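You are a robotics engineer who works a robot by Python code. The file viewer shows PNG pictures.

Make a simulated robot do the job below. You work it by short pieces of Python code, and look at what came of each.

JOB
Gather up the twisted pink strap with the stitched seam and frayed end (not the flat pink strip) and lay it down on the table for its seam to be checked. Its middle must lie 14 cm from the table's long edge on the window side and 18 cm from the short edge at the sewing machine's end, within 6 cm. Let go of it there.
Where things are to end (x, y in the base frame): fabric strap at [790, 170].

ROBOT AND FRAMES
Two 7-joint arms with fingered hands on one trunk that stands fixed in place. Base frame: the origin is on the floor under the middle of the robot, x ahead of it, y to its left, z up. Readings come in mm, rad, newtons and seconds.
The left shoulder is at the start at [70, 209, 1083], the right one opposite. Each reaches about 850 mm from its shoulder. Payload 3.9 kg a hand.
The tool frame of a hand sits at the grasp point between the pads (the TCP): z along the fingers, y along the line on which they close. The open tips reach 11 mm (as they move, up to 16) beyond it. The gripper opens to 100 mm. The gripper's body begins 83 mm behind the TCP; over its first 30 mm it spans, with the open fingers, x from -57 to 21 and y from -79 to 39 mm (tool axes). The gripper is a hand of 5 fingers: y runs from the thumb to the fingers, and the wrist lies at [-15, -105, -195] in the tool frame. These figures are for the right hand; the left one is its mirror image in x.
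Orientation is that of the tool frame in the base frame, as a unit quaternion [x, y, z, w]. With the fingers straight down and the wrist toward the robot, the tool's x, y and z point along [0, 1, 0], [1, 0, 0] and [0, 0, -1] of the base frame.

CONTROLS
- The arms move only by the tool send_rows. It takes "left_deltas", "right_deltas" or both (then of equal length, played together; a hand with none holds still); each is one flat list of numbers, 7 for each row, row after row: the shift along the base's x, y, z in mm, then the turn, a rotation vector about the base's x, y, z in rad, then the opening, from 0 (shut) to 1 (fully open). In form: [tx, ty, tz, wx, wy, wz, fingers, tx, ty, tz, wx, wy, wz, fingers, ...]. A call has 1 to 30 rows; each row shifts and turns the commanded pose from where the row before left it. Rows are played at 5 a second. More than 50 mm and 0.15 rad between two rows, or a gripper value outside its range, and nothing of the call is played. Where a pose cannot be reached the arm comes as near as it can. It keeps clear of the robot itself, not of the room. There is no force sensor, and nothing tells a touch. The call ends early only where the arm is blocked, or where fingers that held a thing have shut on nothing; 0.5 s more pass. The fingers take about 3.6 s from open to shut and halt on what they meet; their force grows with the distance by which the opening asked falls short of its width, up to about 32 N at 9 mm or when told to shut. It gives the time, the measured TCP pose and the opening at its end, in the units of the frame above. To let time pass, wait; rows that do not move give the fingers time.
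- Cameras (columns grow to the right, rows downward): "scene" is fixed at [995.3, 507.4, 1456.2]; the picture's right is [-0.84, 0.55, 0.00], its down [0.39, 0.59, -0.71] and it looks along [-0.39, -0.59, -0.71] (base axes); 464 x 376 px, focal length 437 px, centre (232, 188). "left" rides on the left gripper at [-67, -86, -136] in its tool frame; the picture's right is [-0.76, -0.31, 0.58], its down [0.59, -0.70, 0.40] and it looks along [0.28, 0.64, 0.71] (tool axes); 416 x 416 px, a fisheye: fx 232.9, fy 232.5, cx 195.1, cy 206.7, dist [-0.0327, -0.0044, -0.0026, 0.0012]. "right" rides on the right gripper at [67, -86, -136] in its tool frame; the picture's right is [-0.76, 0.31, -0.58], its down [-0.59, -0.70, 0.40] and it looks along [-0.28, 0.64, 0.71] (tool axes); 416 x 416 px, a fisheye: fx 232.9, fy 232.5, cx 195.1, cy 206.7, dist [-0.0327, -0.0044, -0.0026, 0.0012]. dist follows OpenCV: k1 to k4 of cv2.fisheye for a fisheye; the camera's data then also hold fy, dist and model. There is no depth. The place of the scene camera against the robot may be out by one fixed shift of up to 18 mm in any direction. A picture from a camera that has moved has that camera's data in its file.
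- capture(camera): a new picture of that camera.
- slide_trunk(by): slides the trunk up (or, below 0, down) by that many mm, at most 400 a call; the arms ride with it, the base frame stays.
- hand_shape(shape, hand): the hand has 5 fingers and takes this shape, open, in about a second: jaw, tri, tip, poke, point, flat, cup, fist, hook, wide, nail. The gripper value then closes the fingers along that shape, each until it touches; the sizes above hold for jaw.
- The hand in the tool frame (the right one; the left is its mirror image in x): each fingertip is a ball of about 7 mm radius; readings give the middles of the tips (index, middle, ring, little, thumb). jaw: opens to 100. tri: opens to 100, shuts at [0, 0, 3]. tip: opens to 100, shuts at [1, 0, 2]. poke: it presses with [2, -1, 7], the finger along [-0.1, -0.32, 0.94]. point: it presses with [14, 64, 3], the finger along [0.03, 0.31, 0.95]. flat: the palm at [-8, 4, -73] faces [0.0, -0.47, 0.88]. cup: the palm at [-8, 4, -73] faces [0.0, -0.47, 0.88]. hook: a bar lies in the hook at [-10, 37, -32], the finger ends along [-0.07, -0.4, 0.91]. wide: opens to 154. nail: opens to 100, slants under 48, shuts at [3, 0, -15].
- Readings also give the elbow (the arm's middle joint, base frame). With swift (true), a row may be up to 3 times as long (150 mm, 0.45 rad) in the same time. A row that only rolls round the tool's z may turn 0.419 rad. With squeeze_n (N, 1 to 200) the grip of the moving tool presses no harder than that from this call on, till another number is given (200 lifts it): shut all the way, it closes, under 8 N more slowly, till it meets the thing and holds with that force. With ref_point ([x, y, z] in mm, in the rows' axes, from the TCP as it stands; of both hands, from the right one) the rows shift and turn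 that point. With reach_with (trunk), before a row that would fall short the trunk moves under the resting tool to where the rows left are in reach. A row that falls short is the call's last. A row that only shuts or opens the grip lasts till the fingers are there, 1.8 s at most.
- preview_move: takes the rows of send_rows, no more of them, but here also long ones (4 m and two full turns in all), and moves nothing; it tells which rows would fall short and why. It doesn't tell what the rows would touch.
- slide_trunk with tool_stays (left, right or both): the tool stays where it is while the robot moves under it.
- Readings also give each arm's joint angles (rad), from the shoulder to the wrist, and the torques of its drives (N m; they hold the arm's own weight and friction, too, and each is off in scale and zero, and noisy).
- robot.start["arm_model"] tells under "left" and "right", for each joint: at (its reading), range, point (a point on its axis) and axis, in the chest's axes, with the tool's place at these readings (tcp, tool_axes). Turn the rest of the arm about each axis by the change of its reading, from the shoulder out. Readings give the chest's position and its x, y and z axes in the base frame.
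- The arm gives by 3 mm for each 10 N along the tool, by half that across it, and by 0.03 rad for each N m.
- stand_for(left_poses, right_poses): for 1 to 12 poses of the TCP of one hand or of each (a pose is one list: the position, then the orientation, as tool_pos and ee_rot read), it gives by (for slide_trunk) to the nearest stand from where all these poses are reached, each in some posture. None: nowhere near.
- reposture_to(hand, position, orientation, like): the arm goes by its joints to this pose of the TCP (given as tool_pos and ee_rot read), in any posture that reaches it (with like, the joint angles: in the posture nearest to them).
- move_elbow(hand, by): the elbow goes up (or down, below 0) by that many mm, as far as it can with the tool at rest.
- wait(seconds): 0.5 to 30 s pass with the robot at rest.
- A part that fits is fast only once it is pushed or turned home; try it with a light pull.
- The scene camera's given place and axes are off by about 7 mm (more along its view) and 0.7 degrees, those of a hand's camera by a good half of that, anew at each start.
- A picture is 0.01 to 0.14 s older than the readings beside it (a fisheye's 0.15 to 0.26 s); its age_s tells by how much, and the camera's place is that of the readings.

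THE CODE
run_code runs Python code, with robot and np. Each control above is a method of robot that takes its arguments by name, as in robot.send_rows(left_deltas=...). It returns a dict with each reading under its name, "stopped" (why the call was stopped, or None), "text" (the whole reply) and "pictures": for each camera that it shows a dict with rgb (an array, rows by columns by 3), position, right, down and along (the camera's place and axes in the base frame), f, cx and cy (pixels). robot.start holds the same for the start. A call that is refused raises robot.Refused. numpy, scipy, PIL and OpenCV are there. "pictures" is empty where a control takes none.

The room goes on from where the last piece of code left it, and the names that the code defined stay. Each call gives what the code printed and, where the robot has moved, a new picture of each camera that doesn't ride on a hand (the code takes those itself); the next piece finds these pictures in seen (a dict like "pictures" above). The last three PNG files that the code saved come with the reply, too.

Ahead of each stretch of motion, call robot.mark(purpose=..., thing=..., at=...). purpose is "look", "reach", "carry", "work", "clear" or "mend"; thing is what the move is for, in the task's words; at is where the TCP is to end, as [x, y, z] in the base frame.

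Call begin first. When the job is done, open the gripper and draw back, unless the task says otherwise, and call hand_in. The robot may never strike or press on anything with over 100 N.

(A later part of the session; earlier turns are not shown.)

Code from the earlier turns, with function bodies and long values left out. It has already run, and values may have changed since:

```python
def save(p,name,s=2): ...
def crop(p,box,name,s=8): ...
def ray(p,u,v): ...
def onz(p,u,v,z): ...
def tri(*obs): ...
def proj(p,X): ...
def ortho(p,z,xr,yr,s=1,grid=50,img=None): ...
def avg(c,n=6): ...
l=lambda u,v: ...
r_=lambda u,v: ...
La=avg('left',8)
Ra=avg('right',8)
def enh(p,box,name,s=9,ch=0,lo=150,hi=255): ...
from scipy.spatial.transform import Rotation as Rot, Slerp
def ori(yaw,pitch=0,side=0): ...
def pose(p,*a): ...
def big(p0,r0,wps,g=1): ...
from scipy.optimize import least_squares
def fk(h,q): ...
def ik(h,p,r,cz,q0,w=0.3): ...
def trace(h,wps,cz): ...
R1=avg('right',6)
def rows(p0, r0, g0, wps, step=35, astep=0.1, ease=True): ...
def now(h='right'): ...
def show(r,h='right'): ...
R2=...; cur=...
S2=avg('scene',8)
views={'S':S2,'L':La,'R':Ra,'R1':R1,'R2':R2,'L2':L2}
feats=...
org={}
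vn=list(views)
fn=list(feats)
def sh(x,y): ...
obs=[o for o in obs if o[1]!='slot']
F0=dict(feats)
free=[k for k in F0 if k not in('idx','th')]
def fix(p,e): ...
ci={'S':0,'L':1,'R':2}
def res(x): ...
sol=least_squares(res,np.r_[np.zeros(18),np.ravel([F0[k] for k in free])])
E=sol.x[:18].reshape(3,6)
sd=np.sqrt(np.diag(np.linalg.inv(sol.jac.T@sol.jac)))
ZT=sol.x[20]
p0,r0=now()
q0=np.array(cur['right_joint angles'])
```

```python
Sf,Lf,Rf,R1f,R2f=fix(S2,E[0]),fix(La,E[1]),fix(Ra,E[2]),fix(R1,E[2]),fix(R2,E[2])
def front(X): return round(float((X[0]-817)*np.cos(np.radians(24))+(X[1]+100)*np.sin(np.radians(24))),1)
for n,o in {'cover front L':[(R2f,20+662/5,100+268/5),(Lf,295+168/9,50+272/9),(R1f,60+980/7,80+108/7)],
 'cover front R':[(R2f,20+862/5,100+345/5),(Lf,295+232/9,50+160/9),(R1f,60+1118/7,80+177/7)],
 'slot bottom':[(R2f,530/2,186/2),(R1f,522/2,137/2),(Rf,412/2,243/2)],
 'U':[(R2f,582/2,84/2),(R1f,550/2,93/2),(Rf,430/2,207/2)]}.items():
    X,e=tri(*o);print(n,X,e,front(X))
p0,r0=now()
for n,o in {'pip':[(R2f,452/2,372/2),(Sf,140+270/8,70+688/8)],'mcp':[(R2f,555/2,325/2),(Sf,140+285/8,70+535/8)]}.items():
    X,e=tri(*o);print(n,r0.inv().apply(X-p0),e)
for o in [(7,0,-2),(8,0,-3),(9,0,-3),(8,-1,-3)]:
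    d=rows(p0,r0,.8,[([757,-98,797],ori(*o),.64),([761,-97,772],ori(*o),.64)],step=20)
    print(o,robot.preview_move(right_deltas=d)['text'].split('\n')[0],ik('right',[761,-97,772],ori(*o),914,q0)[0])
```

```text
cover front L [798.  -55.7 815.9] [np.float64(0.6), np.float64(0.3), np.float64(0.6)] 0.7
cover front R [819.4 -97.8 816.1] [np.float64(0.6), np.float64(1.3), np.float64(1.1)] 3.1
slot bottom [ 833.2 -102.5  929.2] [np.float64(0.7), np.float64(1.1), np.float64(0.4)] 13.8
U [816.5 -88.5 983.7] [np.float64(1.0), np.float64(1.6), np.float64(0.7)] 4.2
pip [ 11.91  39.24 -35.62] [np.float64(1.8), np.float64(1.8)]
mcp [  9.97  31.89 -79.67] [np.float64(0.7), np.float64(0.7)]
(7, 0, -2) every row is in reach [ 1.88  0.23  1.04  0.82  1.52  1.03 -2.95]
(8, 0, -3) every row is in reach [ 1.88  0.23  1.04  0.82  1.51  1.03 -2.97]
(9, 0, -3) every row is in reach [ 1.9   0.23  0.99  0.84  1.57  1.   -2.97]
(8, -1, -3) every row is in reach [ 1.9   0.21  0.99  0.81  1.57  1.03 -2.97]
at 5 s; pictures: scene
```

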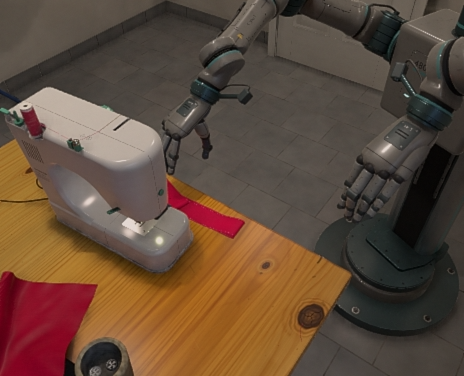

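```python
RG=ori(8,0,-3)
d=rows(p0,r0,.8,[([745,-110,812],ori(7.5,2,-1),.66),([758,-98,793],RG,.64)],step=20)
cur=robot.send_rows(right_deltas=d);show(cur)
R3=avg('right',6);L3=avg('left',6)
crop(R3,(90,150,290,350),'a.png',5);crop(L3,(295,50,400,165),'b.png',9)
```

```text
t 7.0 stopped None
tool_pos [757.8, -95.4, 793.2]
ee_rot [0.656, 0.754, -0.019, 0.023]
opening 64.7
fingertips [[5.9, 39.2, 4.3], [-11.1, 37.9, 4.0], [-26.8, 40.2, 0.4], [-43.1, 40.9, -15.2], [-0.2, -38.8, 3.0]]
joint angles [1.929, 0.232, 1.031, 0.836, 1.525, 1.066, -2.985]
joint torques [14.87, 0.92, 5.04, -4.65, -0.28, -0.55, -0.01]
elbow [345.7, -249.9, 1001.0]
chest [-0.4, 1.0, 914.4]
tips [[795.9, -84.4, 788.6], [796.9, -101.4, 789.9], [801.3, -116.4, 794.5], [804.1, -131.5, 811.0], [719.4, -101.1, 790.2]]
at 7 s; pictures: scene, a.png, b.png
```

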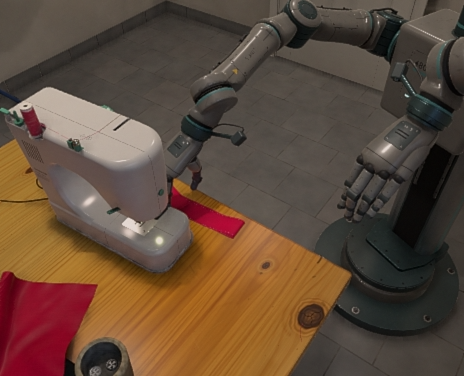

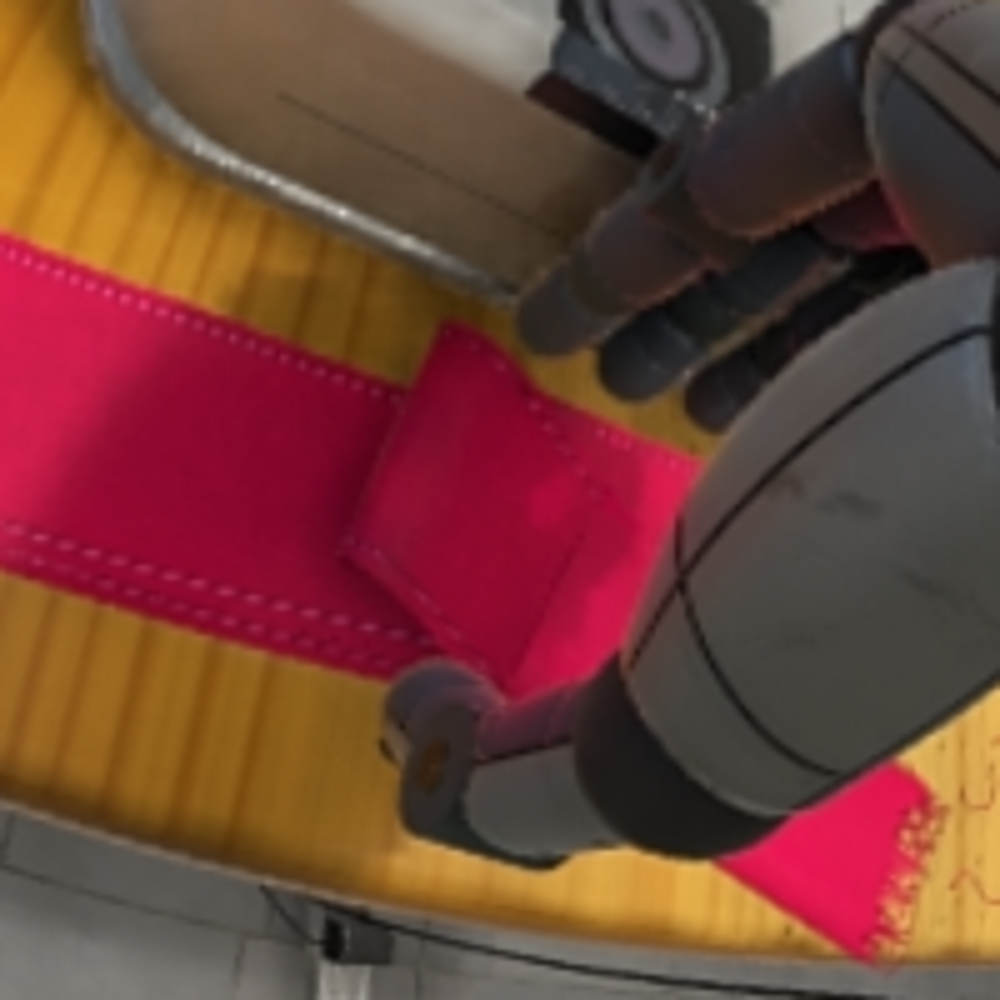

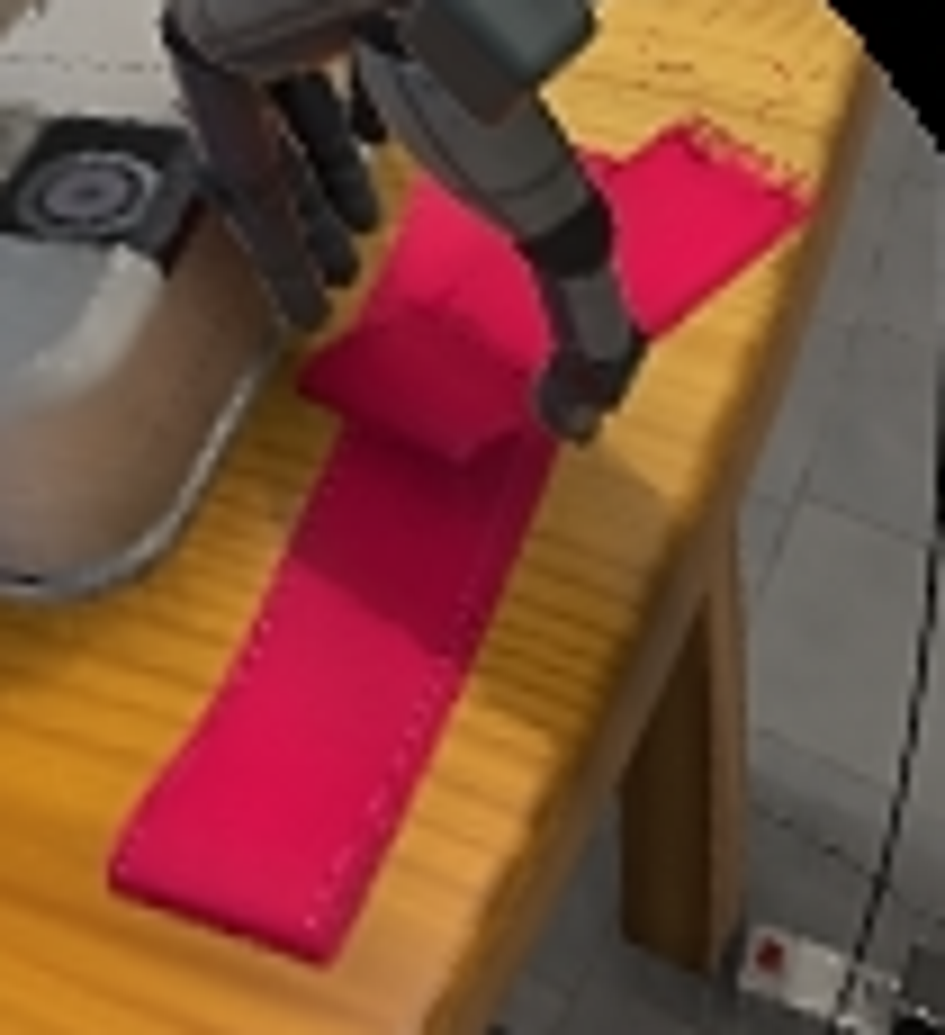

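```python
R3f=fix(R3,E[2])
from scipy.ndimage import gaussian_filter
def patch(p,z,xr,yr):
    a=np.array(ortho(p,z,xr,yr,1.5,0)).astype(float)[...,1];return gaussian_filter(a,1.2)-gaussian_filter(a,6)
for xr,yr in [((672,688),(-35,-15)),((680,696),(-60,-30)),((750,772),(-10,40)),((750,800),(30,80)),((690,712),(-85,-65))]:
    zs=np.arange(752,773,1.)
    for nm,A in (('R2',R2f),('L',Lf)):
        c=[np.corrcoef(patch(A,z,xr,yr).ravel(),patch(R3f,z,xr,yr).ravel())[0,1] for z in zs];print(xr,yr,nm,zs[np.argmax(c)],round(max(c),2))
print(tri((R3f,90+445/5,150+322/5),(R2f,20+650/5,100+460/5),(Lf,295+302/9,50+378/9)))
print(tri((R3f,90+660/5,150+25/5),(R2f,20+769/5,100+218/5),(Lf,295+88/9,50+192/9)))
print(tri((R3f,90+875/5,150+967/5),(Lf,295+808/9,50+208/9),(Rf,85+1010/9,135+735/9)))
ortho(R3f,764,(660,900),(-270,70),3.5,20).save('a.png')
p0,r0=now()
print(robot.preview_move(right_deltas=[2,-1,-12,0,0,0,.64,1,0,-7,0,0,0,.64,0,0,-2.5,0,0,0,.64])['text'])
```

```text
(672, 688) (-35, -15) R2 762.0 0.71
(672, 688) (-35, -15) L 768.0 0.99
(680, 696) (-60, -30) R2 754.0 0.74
(680, 696) (-60, -30) L 768.0 0.84
(750, 772) (-10, 40) R2 755.0 0.61
(750, 772) (-10, 40) L 767.0 0.93
(750, 800) (30, 80) R2 752.0 0.72
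(750, 800) (30, 80) L 767.0 0.91
(690, 712) (-85, -65) R2 755.0 0.9
(690, 712) (-85, -65) L 768.0 0.93
(array([788.7, -75.7, 777.2]), [np.float64(2.4), np.float64(1.4), np.float64(1.0)])
(array([832.7, -63.3, 819.2]), [np.float64(0.9), np.float64(0.5), np.float64(0.4)])
(array([ 747.7, -238.7,  767.1]), [np.float64(2.4), np.float64(3.4), np.float64(1.2)])
every row is in reach
right fingertips at the last pose, as now bent (base frame): [[799.0, -87.0, 768.0], [800.0, -104.0, 769.0], [804.0, -119.0, 772.0], [808.0, -134.0, 789.0], [722.0, -104.0, 769.0]]
at 7 s; pictures: scene, a.png
```

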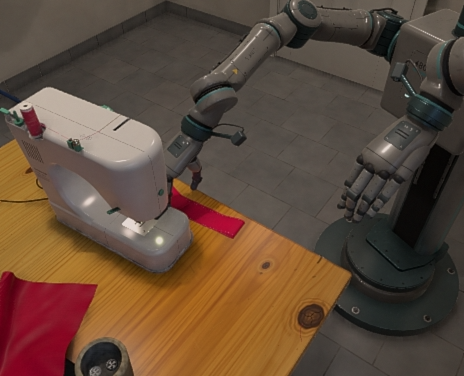

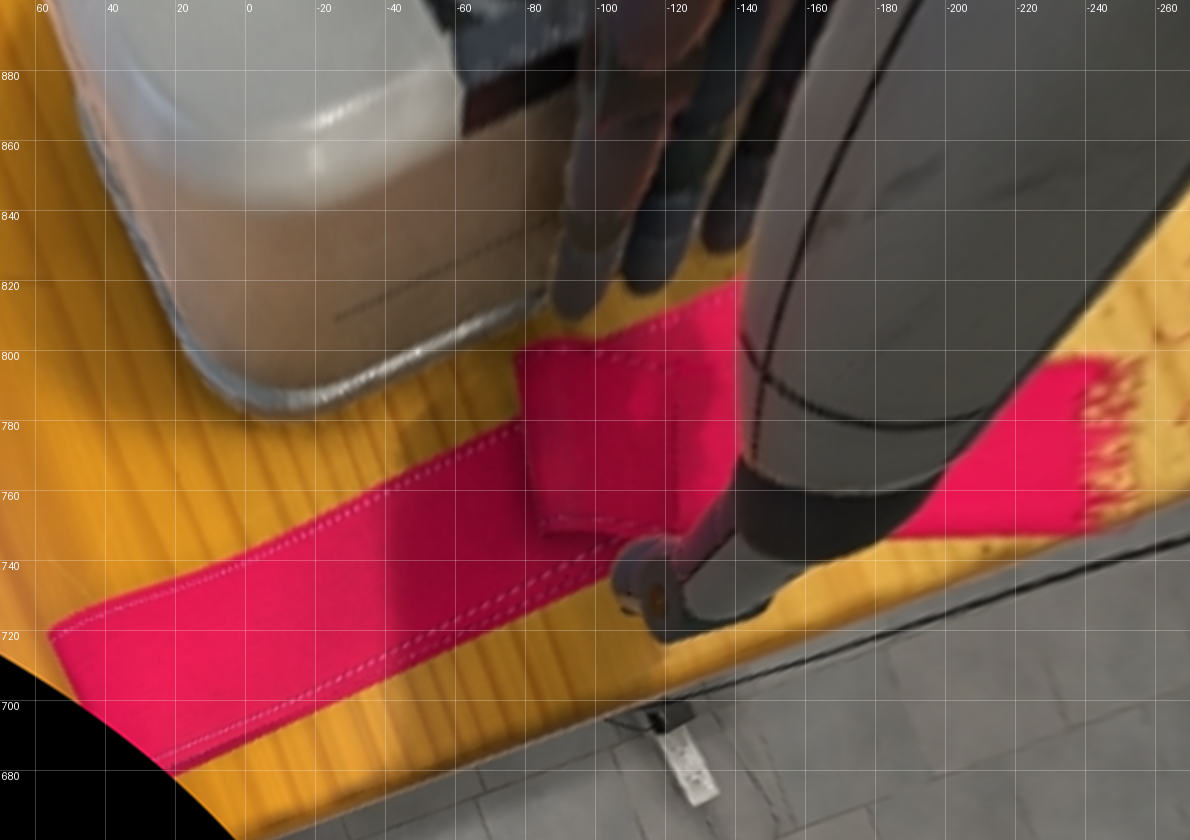

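```python
cur=robot.send_rows(right_deltas=[2,-1,-11,0,0,0,.64,1,0,-6.5,0,0,0,.64,0,0,-3,0,0,0,.64]);show(cur)
R4=avg('right',6);L4=avg('left',6)
crop(R4,(90,150,290,350),'a.png',5);crop(L4,(295,50,400,165),'b.png',9)
```

```text
t 8.0 stopped None
tool_pos [763.1, -99.7, 773.4]
ee_rot [0.657, 0.753, -0.011, 0.028]
opening 65.0
fingertips [[5.9, 39.2, 4.3], [-11.4, 39.0, 3.6], [-26.8, 40.2, 0.4], [-43.1, 40.9, -15.2], [-0.2, -38.8, 3.0]]
joint angles [1.899, 0.243, 1.023, 0.855, 1.501, 1.005, -2.927]
joint torques [14.21, -0.48, 6.02, -4.48, -0.16, -0.71, -0.07]
elbow [346.4, -255.3, 990.8]
chest [0.3, -0.5, 912.9]
tips [[801.3, -88.8, 769.6], [803.4, -105.9, 771.2], [806.5, -120.8, 775.3], [809.0, -136.0, 791.8], [724.8, -105.3, 769.6]]
at 8 s; pictures: scene, a.png, b.png
```

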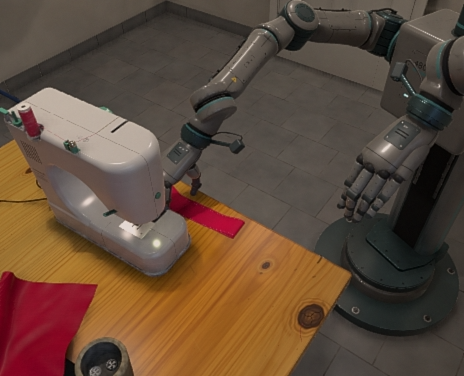

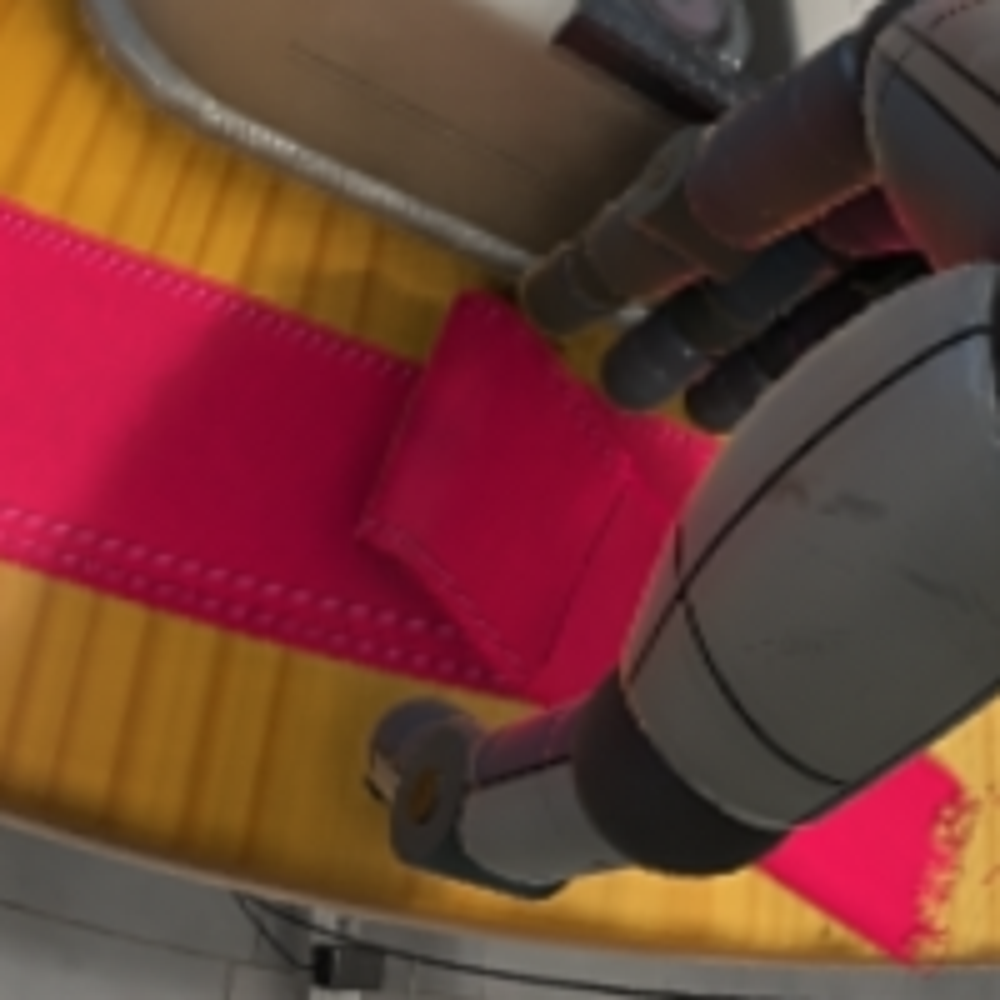

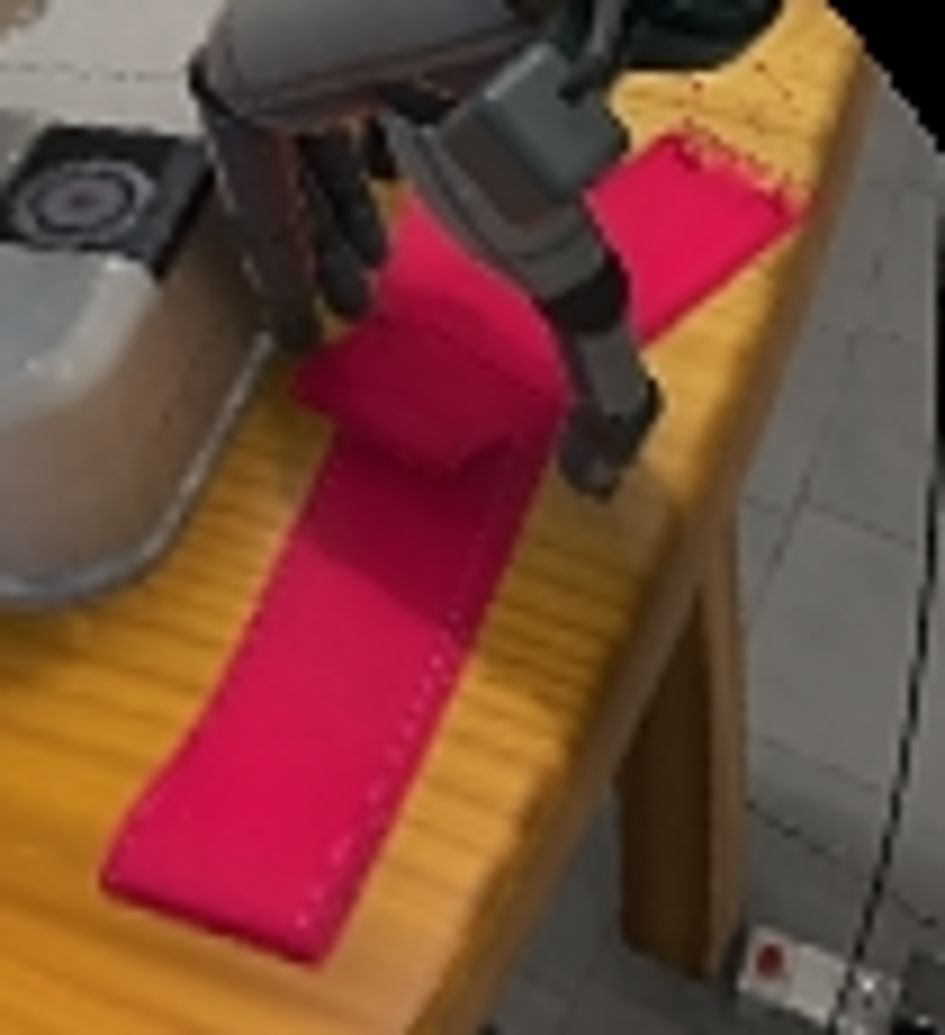

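```python
cur=robot.send_rows(right_deltas=[0,0,-1.5,0,0,0,.58, 0,0,0,0,0,0,0.0, 0,0,0,0,0,0,0.0],squeeze_n=15);show(cur);print(cur['text'][-300:])
R5=avg('right',6);L5=avg('left',6)
crop(R5,(0,120,330,380),'a.png',4);crop(L5,(295,50,400,165),'b.png',9)
```

```text
t 9.4 stopped None
tool_pos [760.4, -99.1, 772.2]
ee_rot [0.655, 0.755, -0.018, 0.023]
opening 27.5
fingertips [[6.5, 12.7, 2.4], [-11.0, 18.3, 1.5], [-26.3, 20.3, 0.8], [-43.4, 22.3, -10.7], [2.2, -3.1, -3.9]]
joint angles [1.89, 0.234, 1.026, 0.834, 1.513, 1.025, -2.958]
joint torques [14.15, -0.11, 5.38, -4.5, -0.18, -0.47, -0.05]
elbow [345.4, -248.3, 990.6]
chest [0.2, 0.7, 914.5]
tips [[772.1, -91.0, 769.5], [780.1, -107.5, 771.4], [784.2, -122.3, 773.0], [788.5, -138.2, 785.5], [757.0, -97.1, 776.0]]
t torques: [14.15, -0.11, 5.38, -4.5, -0.18, -0.47, -0.05]
right_elbow: [345.4, -248.3, 990.6]
right joints allow a turn about the tool's z of: [0.698, 0.0]
trunk travel left (down, up): [-555.0, 285.0]
chest position: [0.2, 0.7, 914.5]
chest axes: [[1.0, 0.0, 0.0], [0.0, 1.0, 0.0], [0.0, 0.0, 1.0]]
at 10 s; pictures: scene, a.png, b.png
```

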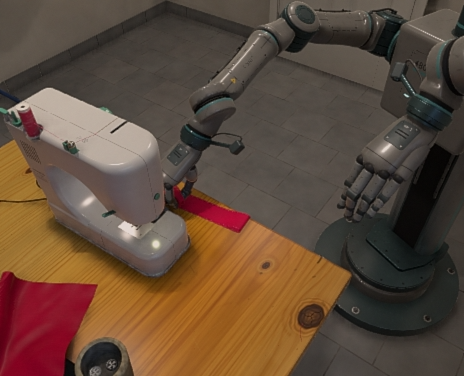

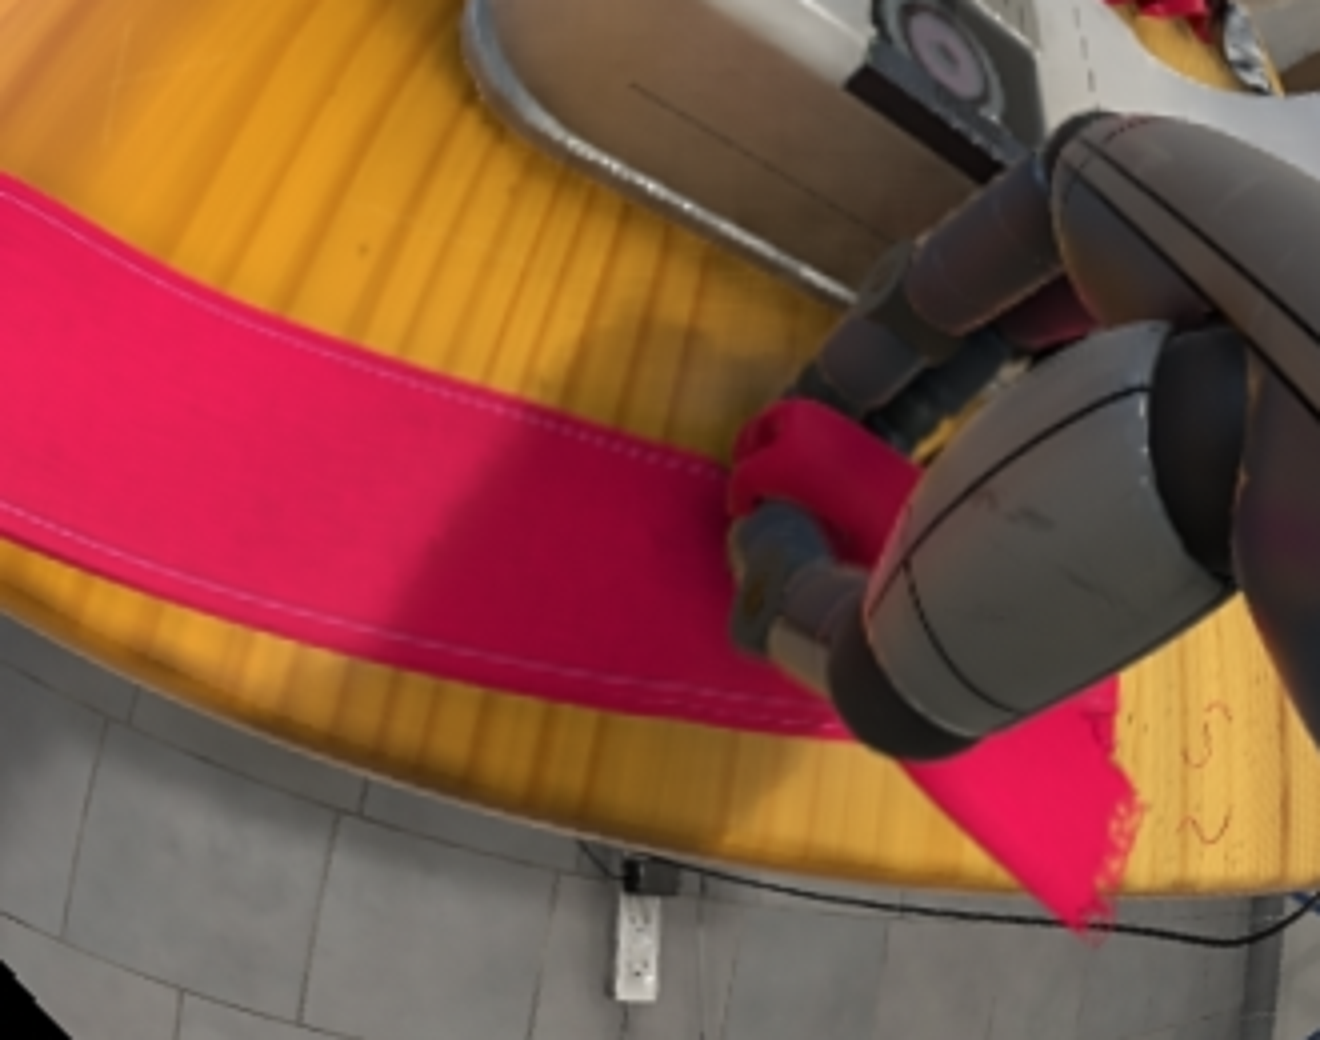

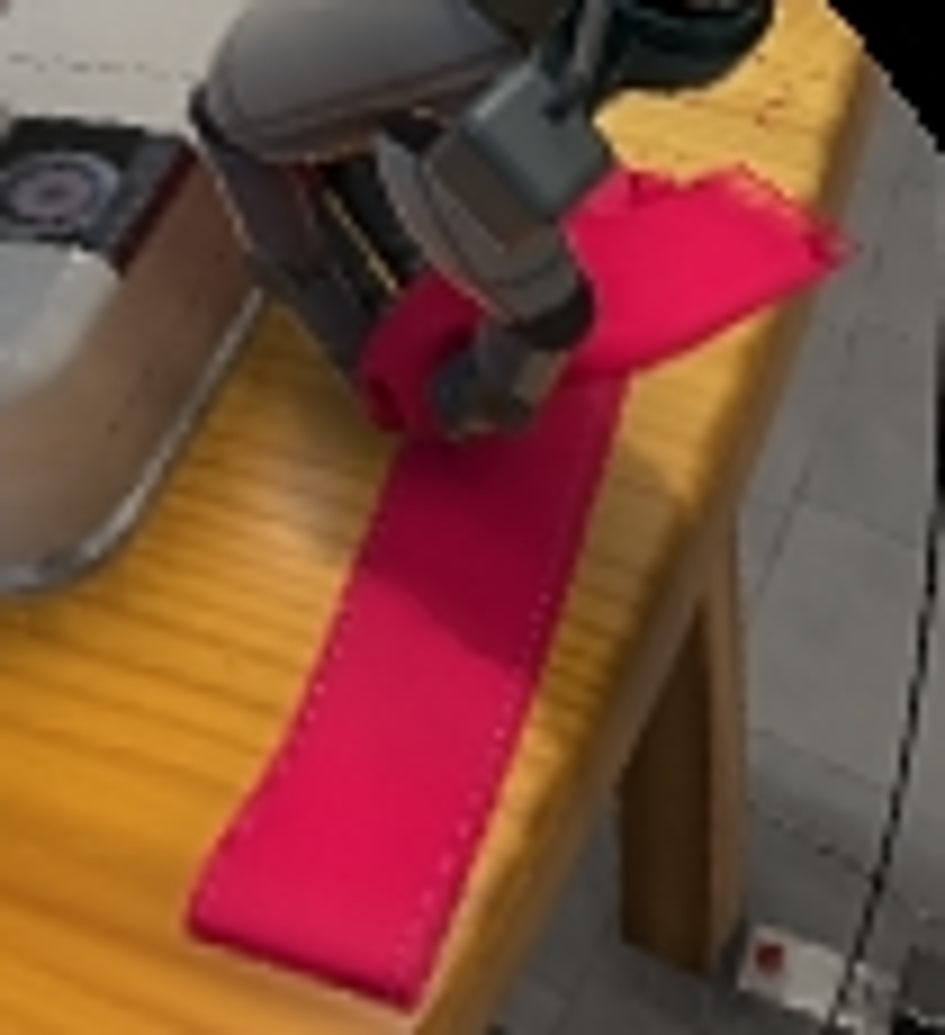

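```python
robot.mark(purpose="carry",thing="twisted pink strap",at=[780,160,780])
p0,r0=now()
d=rows(p0,r0,0,[([757,-95,825],ori(8,7,-3),0)],step=16)
pv=robot.preview_move(right_deltas=d)['text'];print(pv)
if 'every row is in reach' in pv:
    cur=robot.send_rows(right_deltas=d);show(cur)
    R6=avg('right',4);L6=avg('left',4);S6=avg('scene',4)
    crop(R6,(0,120,330,380),'a.png',4);crop(L6,(295,40,410,165),'b.png',8);crop(S6,(150,140,270,250),'c.png',8)
```

```text
every row is in reach
right fingertips at the last pose, as now bent (base frame): [[769.0, -86.0, 823.0], [775.0, -103.0, 825.0], [778.0, -118.0, 827.0], [781.0, -134.0, 839.0], [755.0, -92.0, 827.0]]
t 11.1 stopped None
tool_pos [757.9, -94.5, 824.0]
ee_rot [0.656, 0.752, 0.03, 0.058]
opening 12.5
fingertips [[6.2, 12.5, 3.4], [-10.4, 10.0, 1.9], [-27.2, 8.5, 0.5], [-41.5, 10.7, -10.8], [0.7, -0.6, -2.0]]
joint angles [2.011, 0.312, 1.021, 1.009, 1.438, 0.958, -2.8]
joint torques [13.72, -0.04, 6.14, -4.4, -0.2, -0.59, -0.11]
elbow [332.5, -270.2, 1019.8]
chest [0.1, 0.6, 914.5]
tips [[769.8, -86.7, 821.8], [769.4, -103.5, 823.8], [769.9, -120.3, 825.8], [772.6, -133.8, 838.0], [757.0, -93.8, 825.9]]
at 11 s; pictures: scene, a.png, b.png, c.png
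```

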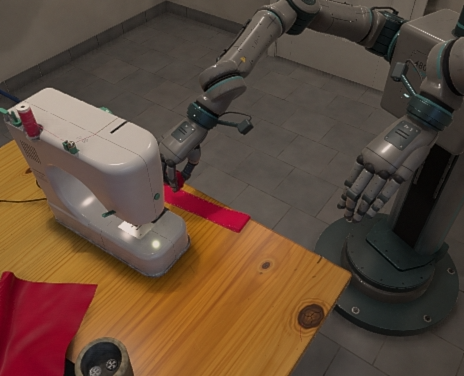

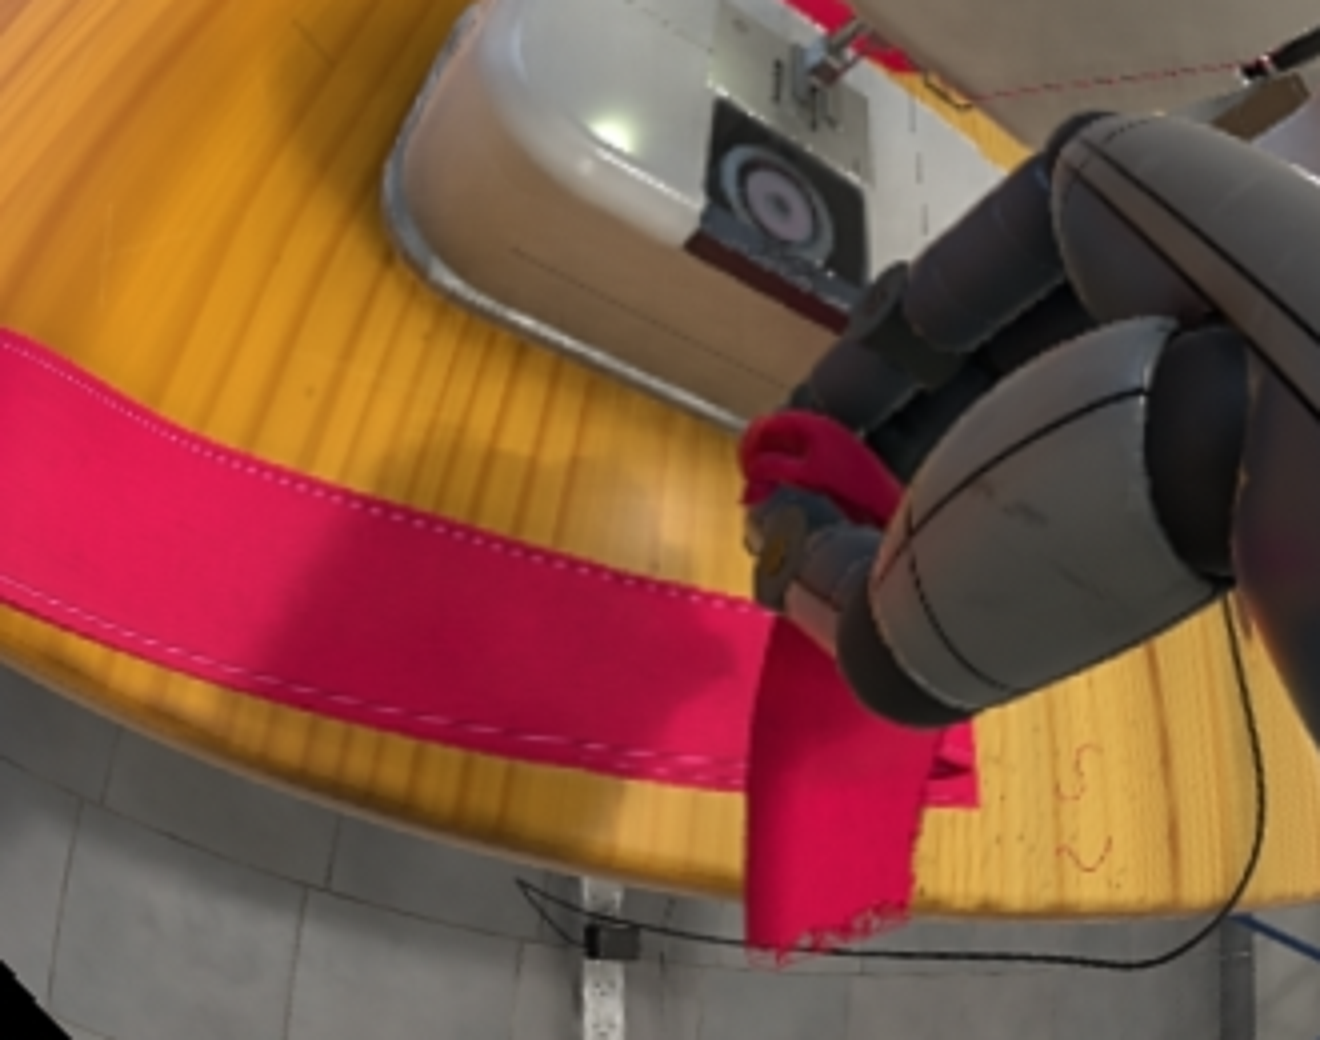

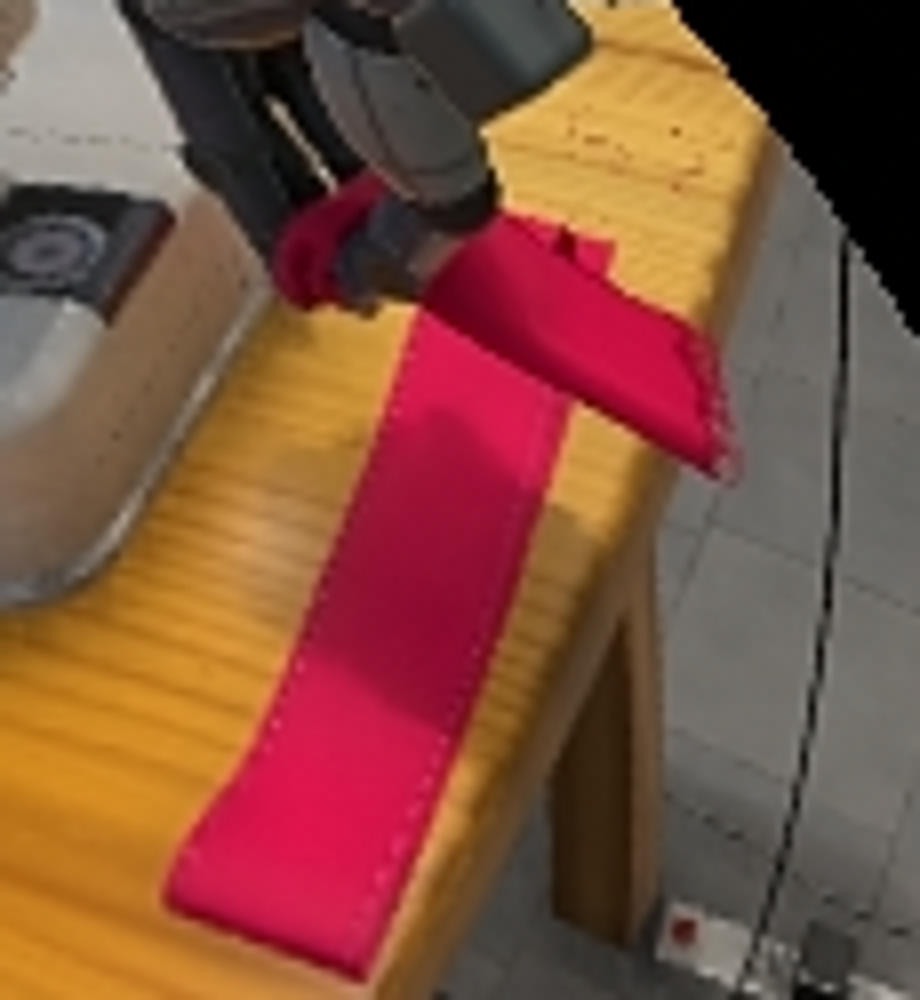

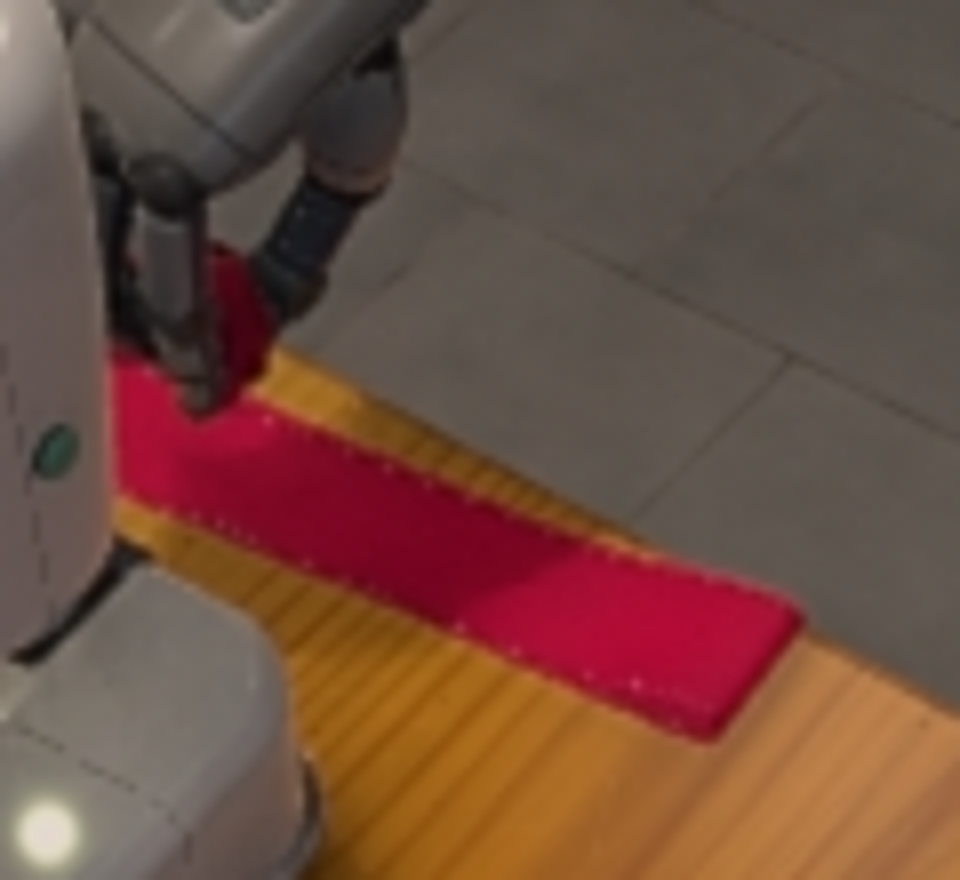

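```python
R6f,L6f,S6f=fix(R6,E[2]),fix(L6,E[1]),fix(S6,E[0])
print('bobbin now',tri((R6f,778/4,120+202/4),(L6f,295+50/8,40+250/8)),'was 832,-64,819')
print('knob now',onz(S6f,150+57/8,140+452/8,926.3),'was 833,0')
q=np.array(cur['right_joint angles'])
for w,cz in [(([745,-90,900],9,14,-2),914),(([730,-70,1120],12,45),914),(([730,-70,1405],12,45),1198),(([740,40,1420],20,62),1198),(([770,150,1420],27,70),1198),(([775,155,1380],27,65),1198),(([780,160,1300],27,60),1198),(([785,165,1150],27,55),1198),(([785,165,1060],27,52),1198),(([785,165,790],27,50),914)]:
    q,e,el=ik('right',w[0],ori(*w[1:]),cz,q);print(w,q,round(e,1),el.round().tolist())
save(R6,'a.png',2)
```

```text
bobbin now (array([837.6, -56.9, 822. ]), [np.float64(1.6), np.float64(1.6)]) was 832,-64,819
knob now [843.11   6.47 926.3 ] was 833,0
([745, -90, 900], 9, 14, -2) [ 2.15  0.39  1.04  1.16  1.38  0.93 -2.72] 0.0 [[309.0, -295.0, 1053.0], [599.0, -121.0, 1064.0]]
([730, -70, 1120], 12, 45) [ 2.35  0.51  1.18  1.29  1.04  0.72 -2.37] 0.0 [[266.0, -325.0, 1093.0], [526.0, -129.0, 1183.0]]
([730, -70, 1405], 12, 45) [ 2.35  0.51  1.19  1.29  1.04  0.72 -2.37] 0.0 [[266.0, -325.0, 1377.0], [526.0, -129.0, 1468.0]]
([740, 40, 1420], 20, 62) [ 2.1   0.38  1.44  1.26  0.34  0.63 -1.89] 0.0 [[313.0, -288.0, 1334.0], [537.0, -50.0, 1419.0]]
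([770, 150, 1420], 27, 70) [ 1.89  0.01  1.64  0.81 -0.03  0.4  -1.66] 0.0 [[343.0, -182.0, 1292.0], [582.0, 37.0, 1388.0]]
([775, 155, 1380], 27, 65) [ 1.89  0.01  1.56  0.82  0.11  0.41 -1.72] 0.0 [[344.0, -183.0, 1289.0], [585.0, 41.0, 1367.0]]
([780, 160, 1300], 27, 60) [ 1.8   0.04  1.53  0.9   0.04  0.46 -1.7 ] 0.0 [[352.0, -190.0, 1261.0], [590.0, 46.0, 1306.0]]
([785, 165, 1150], 27, 55) [ 1.53  0.04  1.57  0.92 -0.3   0.48 -1.55] 0.0 [[359.0, -189.0, 1186.0], [596.0, 52.0, 1176.0]]
([785, 165, 1060], 27, 52) [ 1.37 -0.01  1.6   0.82 -0.53  0.44 -1.41] 0.0 [[352.0, -176.0, 1140.0], [597.0, 52.0, 1097.0]]
([785, 165, 790], 27, 50) [ 1.44 -0.    1.54  0.84 -0.33  0.44 -1.51] 0.0 [[355.0, -178.0, 875.0], [599.0, 53.0, 835.0]]
at 11 s; pictures: a.png
```

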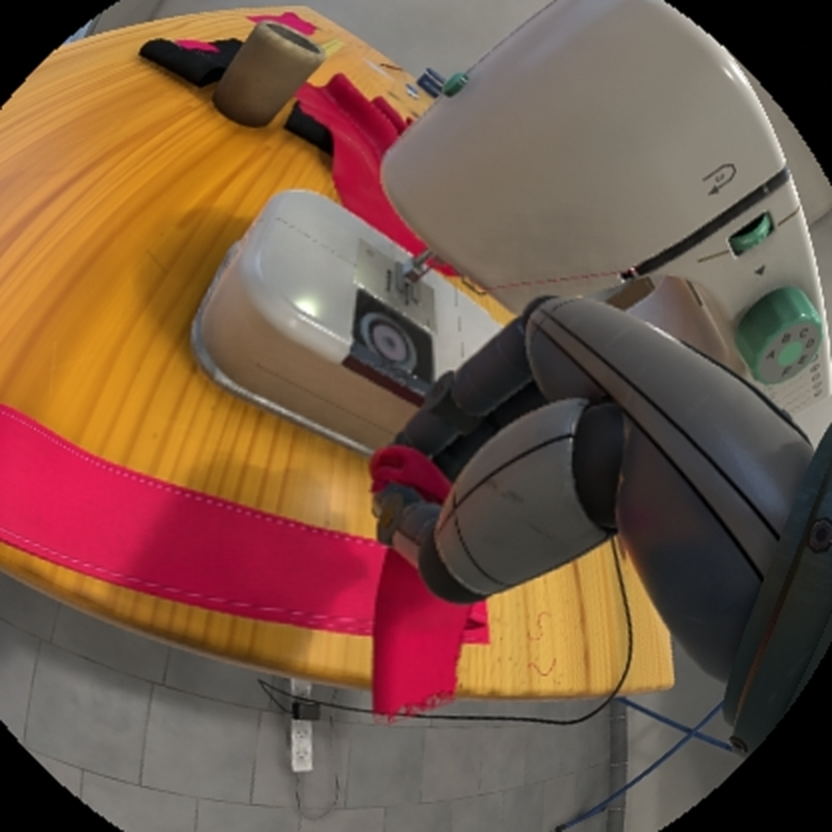

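```python
p0,r0=now()
d=rows(p0,r0,0,[([750,-88,900],ori(9,16,-2),0),([742,-55,1120],ori(12,45),0)],step=26)
n=len(d)//7;w=np.sin(np.pi*(np.arange(n)+.5)/n);w/=w.sum()
dl=[float(x) for k in w for x in (-55*k,125*k,0,0,0,0,1)]
pv=robot.preview_move(right_deltas=d,left_deltas=dl)['text'];print(pv)
if 'every row is in reach' in pv:
    cur=robot.send_rows(right_deltas=d,left_deltas=dl);show(cur)
    R7=avg('right',2);L7=avg('left',2);S7=avg('scene',2)
    save(R7,'a.png');save(L7,'b.png');save(S7,'c.png')
```

```text
left hand would fall short: row 10, 11, 13 (row 10: joint 1, 7 at its end (1 is at the shoulder); short by 12.0 mm and 0.0 rad; another posture of the arm reaches the last pose; with reach_with the robot looks for a place from which the rows are in reach)
left fingertips at the last pose, as now bent (base frame): [[560.0, 333.0, 952.0], [562.0, 350.0, 948.0], [562.0, 367.0, 952.0], [558.0, 382.0, 973.0], [447.0, 335.0, 949.0]]
right fingertips at the last pose, as now bent (base frame): [[751.0, -46.0, 1127.0], [752.0, -64.0, 1126.0], [754.0, -79.0, 1126.0], [751.0, -96.0, 1136.0], [740.0, -54.0, 1121.0]]
at 11 s; pictures: scene
```

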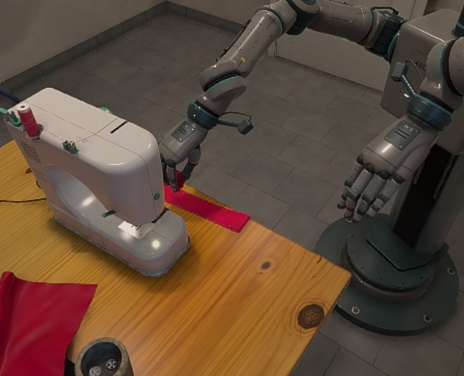

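```python
pl,rl=now('left');rv=(ori(8,15)*rl.inv()).as_rotvec()
dl=[float(x) for k in w for x in (-45*k,135*k,0,*(rv*k),1)]
pv=robot.preview_move(right_deltas=d,left_deltas=dl)['text'];print(pv)
if 'every row is in reach' in pv:
    cur=robot.send_rows(right_deltas=d,left_deltas=dl);show(cur)
    R7=avg('right',2);L7=avg('left',2);S7=avg('scene',2)
    save(R7,'a.png');save(L7,'b.png');save(S7,'c.png')
```

```text
every row is in reach
left fingertips at the last pose, as now bent (base frame): [[569.0, 348.0, 966.0], [569.0, 366.0, 963.0], [567.0, 382.0, 967.0], [555.0, 396.0, 986.0], [460.0, 340.0, 934.0]]
right fingertips at the last pose, as now bent (base frame): [[751.0, -46.0, 1127.0], [752.0, -64.0, 1126.0], [754.0, -79.0, 1126.0], [751.0, -96.0, 1136.0], [740.0, -54.0, 1121.0]]
t 14.1 stopped None
tool_pos [742.0, -53.8, 1119.9]
ee_rot [0.582, 0.717, 0.297, 0.24]
opening 12.4
fingertips [[6.2, 12.5, 3.4], [-10.4, 10.0, 1.9], [-27.2, 8.5, 0.5], [-41.5, 10.7, -10.8], [0.7, -0.6, -2.0]]
joint angles [2.365, 0.426, 1.127, 1.211, 1.105, 0.681, -2.353]
joint torques [12.15, 0.23, 6.45, -4.66, -0.39, -0.52, -0.05]
elbow [271.3, -304.9, 1102.0]
chest [-0.5, -0.5, 913.2]
tips [[751.7, -45.4, 1126.3], [752.4, -62.2, 1125.6], [753.8, -79.1, 1125.5], [750.5, -94.4, 1135.0], [740.1, -53.5, 1120.9]]
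at 14 s; pictures: scene, a.png, b.png, c.png
```

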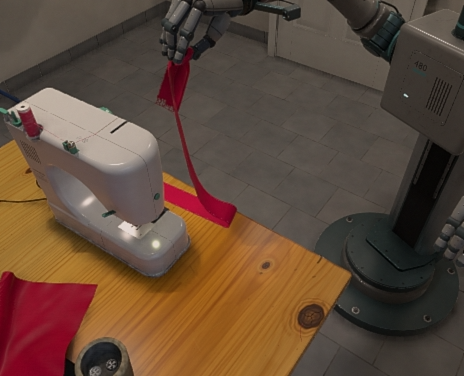

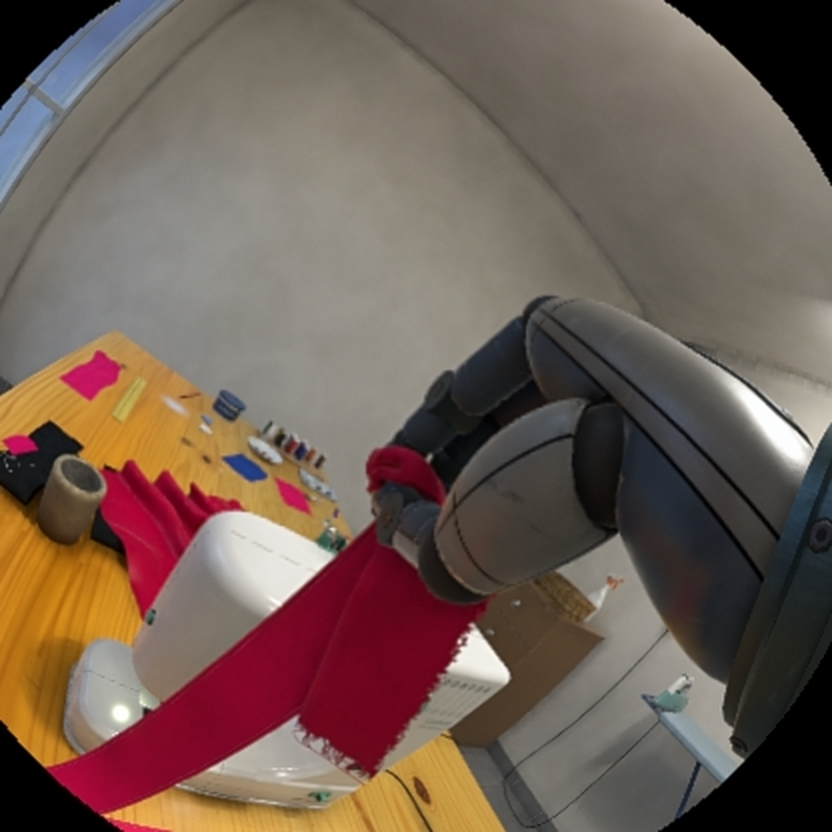

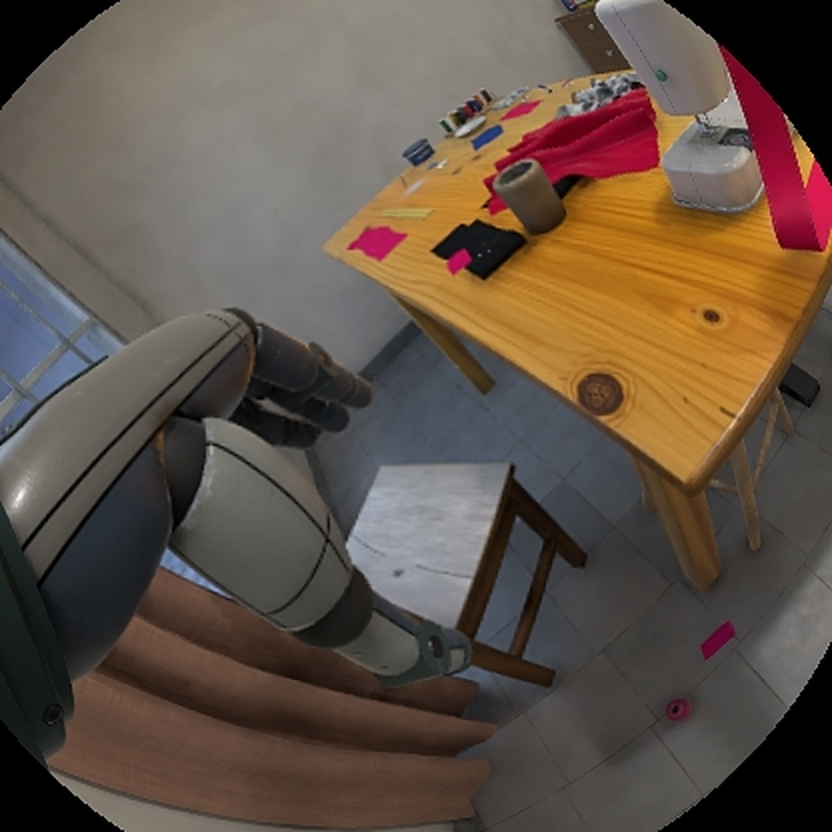

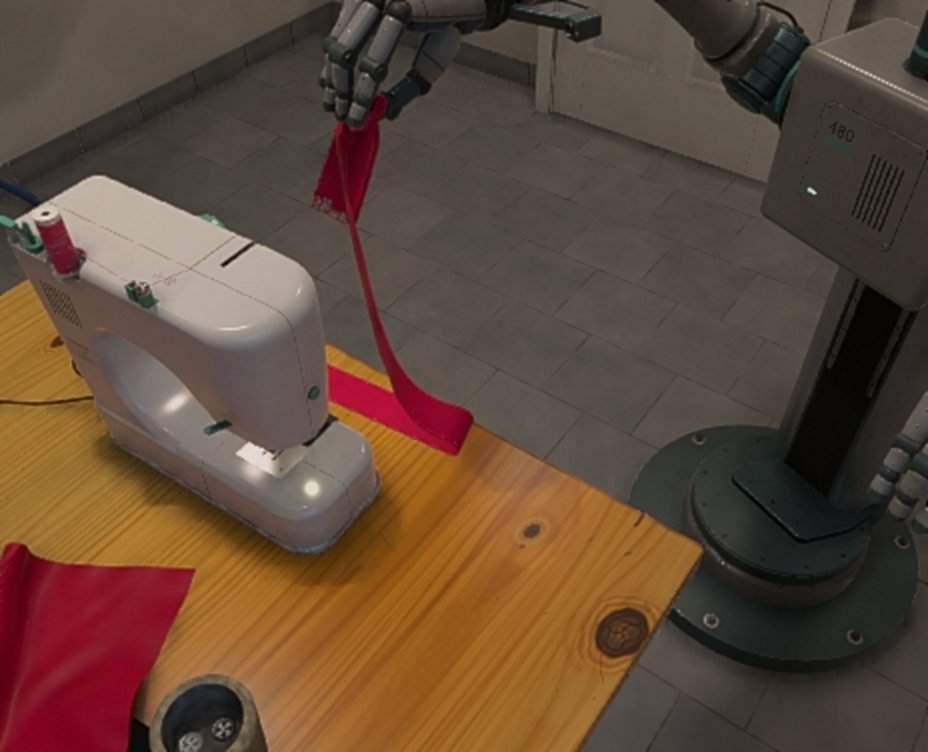

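```python
cur=robot.slide_trunk(by=280);show(cur)
R8=avg('right',1);L8=avg('left',1);S8=avg('scene',1)
save(R8,'a.png');save(L8,'b.png');save(S8,'c.png')
```

```text
t 20.4 stopped None
tool_pos [742.6, -54.1, 1398.6]
ee_rot [0.583, 0.717, 0.297, 0.241]
opening 12.4
fingertips [[6.2, 12.5, 3.4], [-10.4, 10.0, 1.9], [-27.2, 8.5, 0.5], [-41.5, 10.7, -10.8], [0.7, -0.6, -2.0]]
joint angles [2.363, 0.428, 1.129, 1.211, 1.101, 0.681, -2.353]
joint torques [11.65, -0.98, 6.88, -5.96, -0.27, -0.51, -0.05]
elbow [269.9, -304.7, 1379.1]
chest [-0.7, -0.2, 1192.4]
tips [[752.3, -45.7, 1405.0], [753.0, -62.6, 1404.3], [754.4, -79.4, 1404.2], [751.0, -94.7, 1413.8], [740.7, -53.8, 1399.6]]
at 20 s; pictures: scene, a.png, b.png, c.png
```

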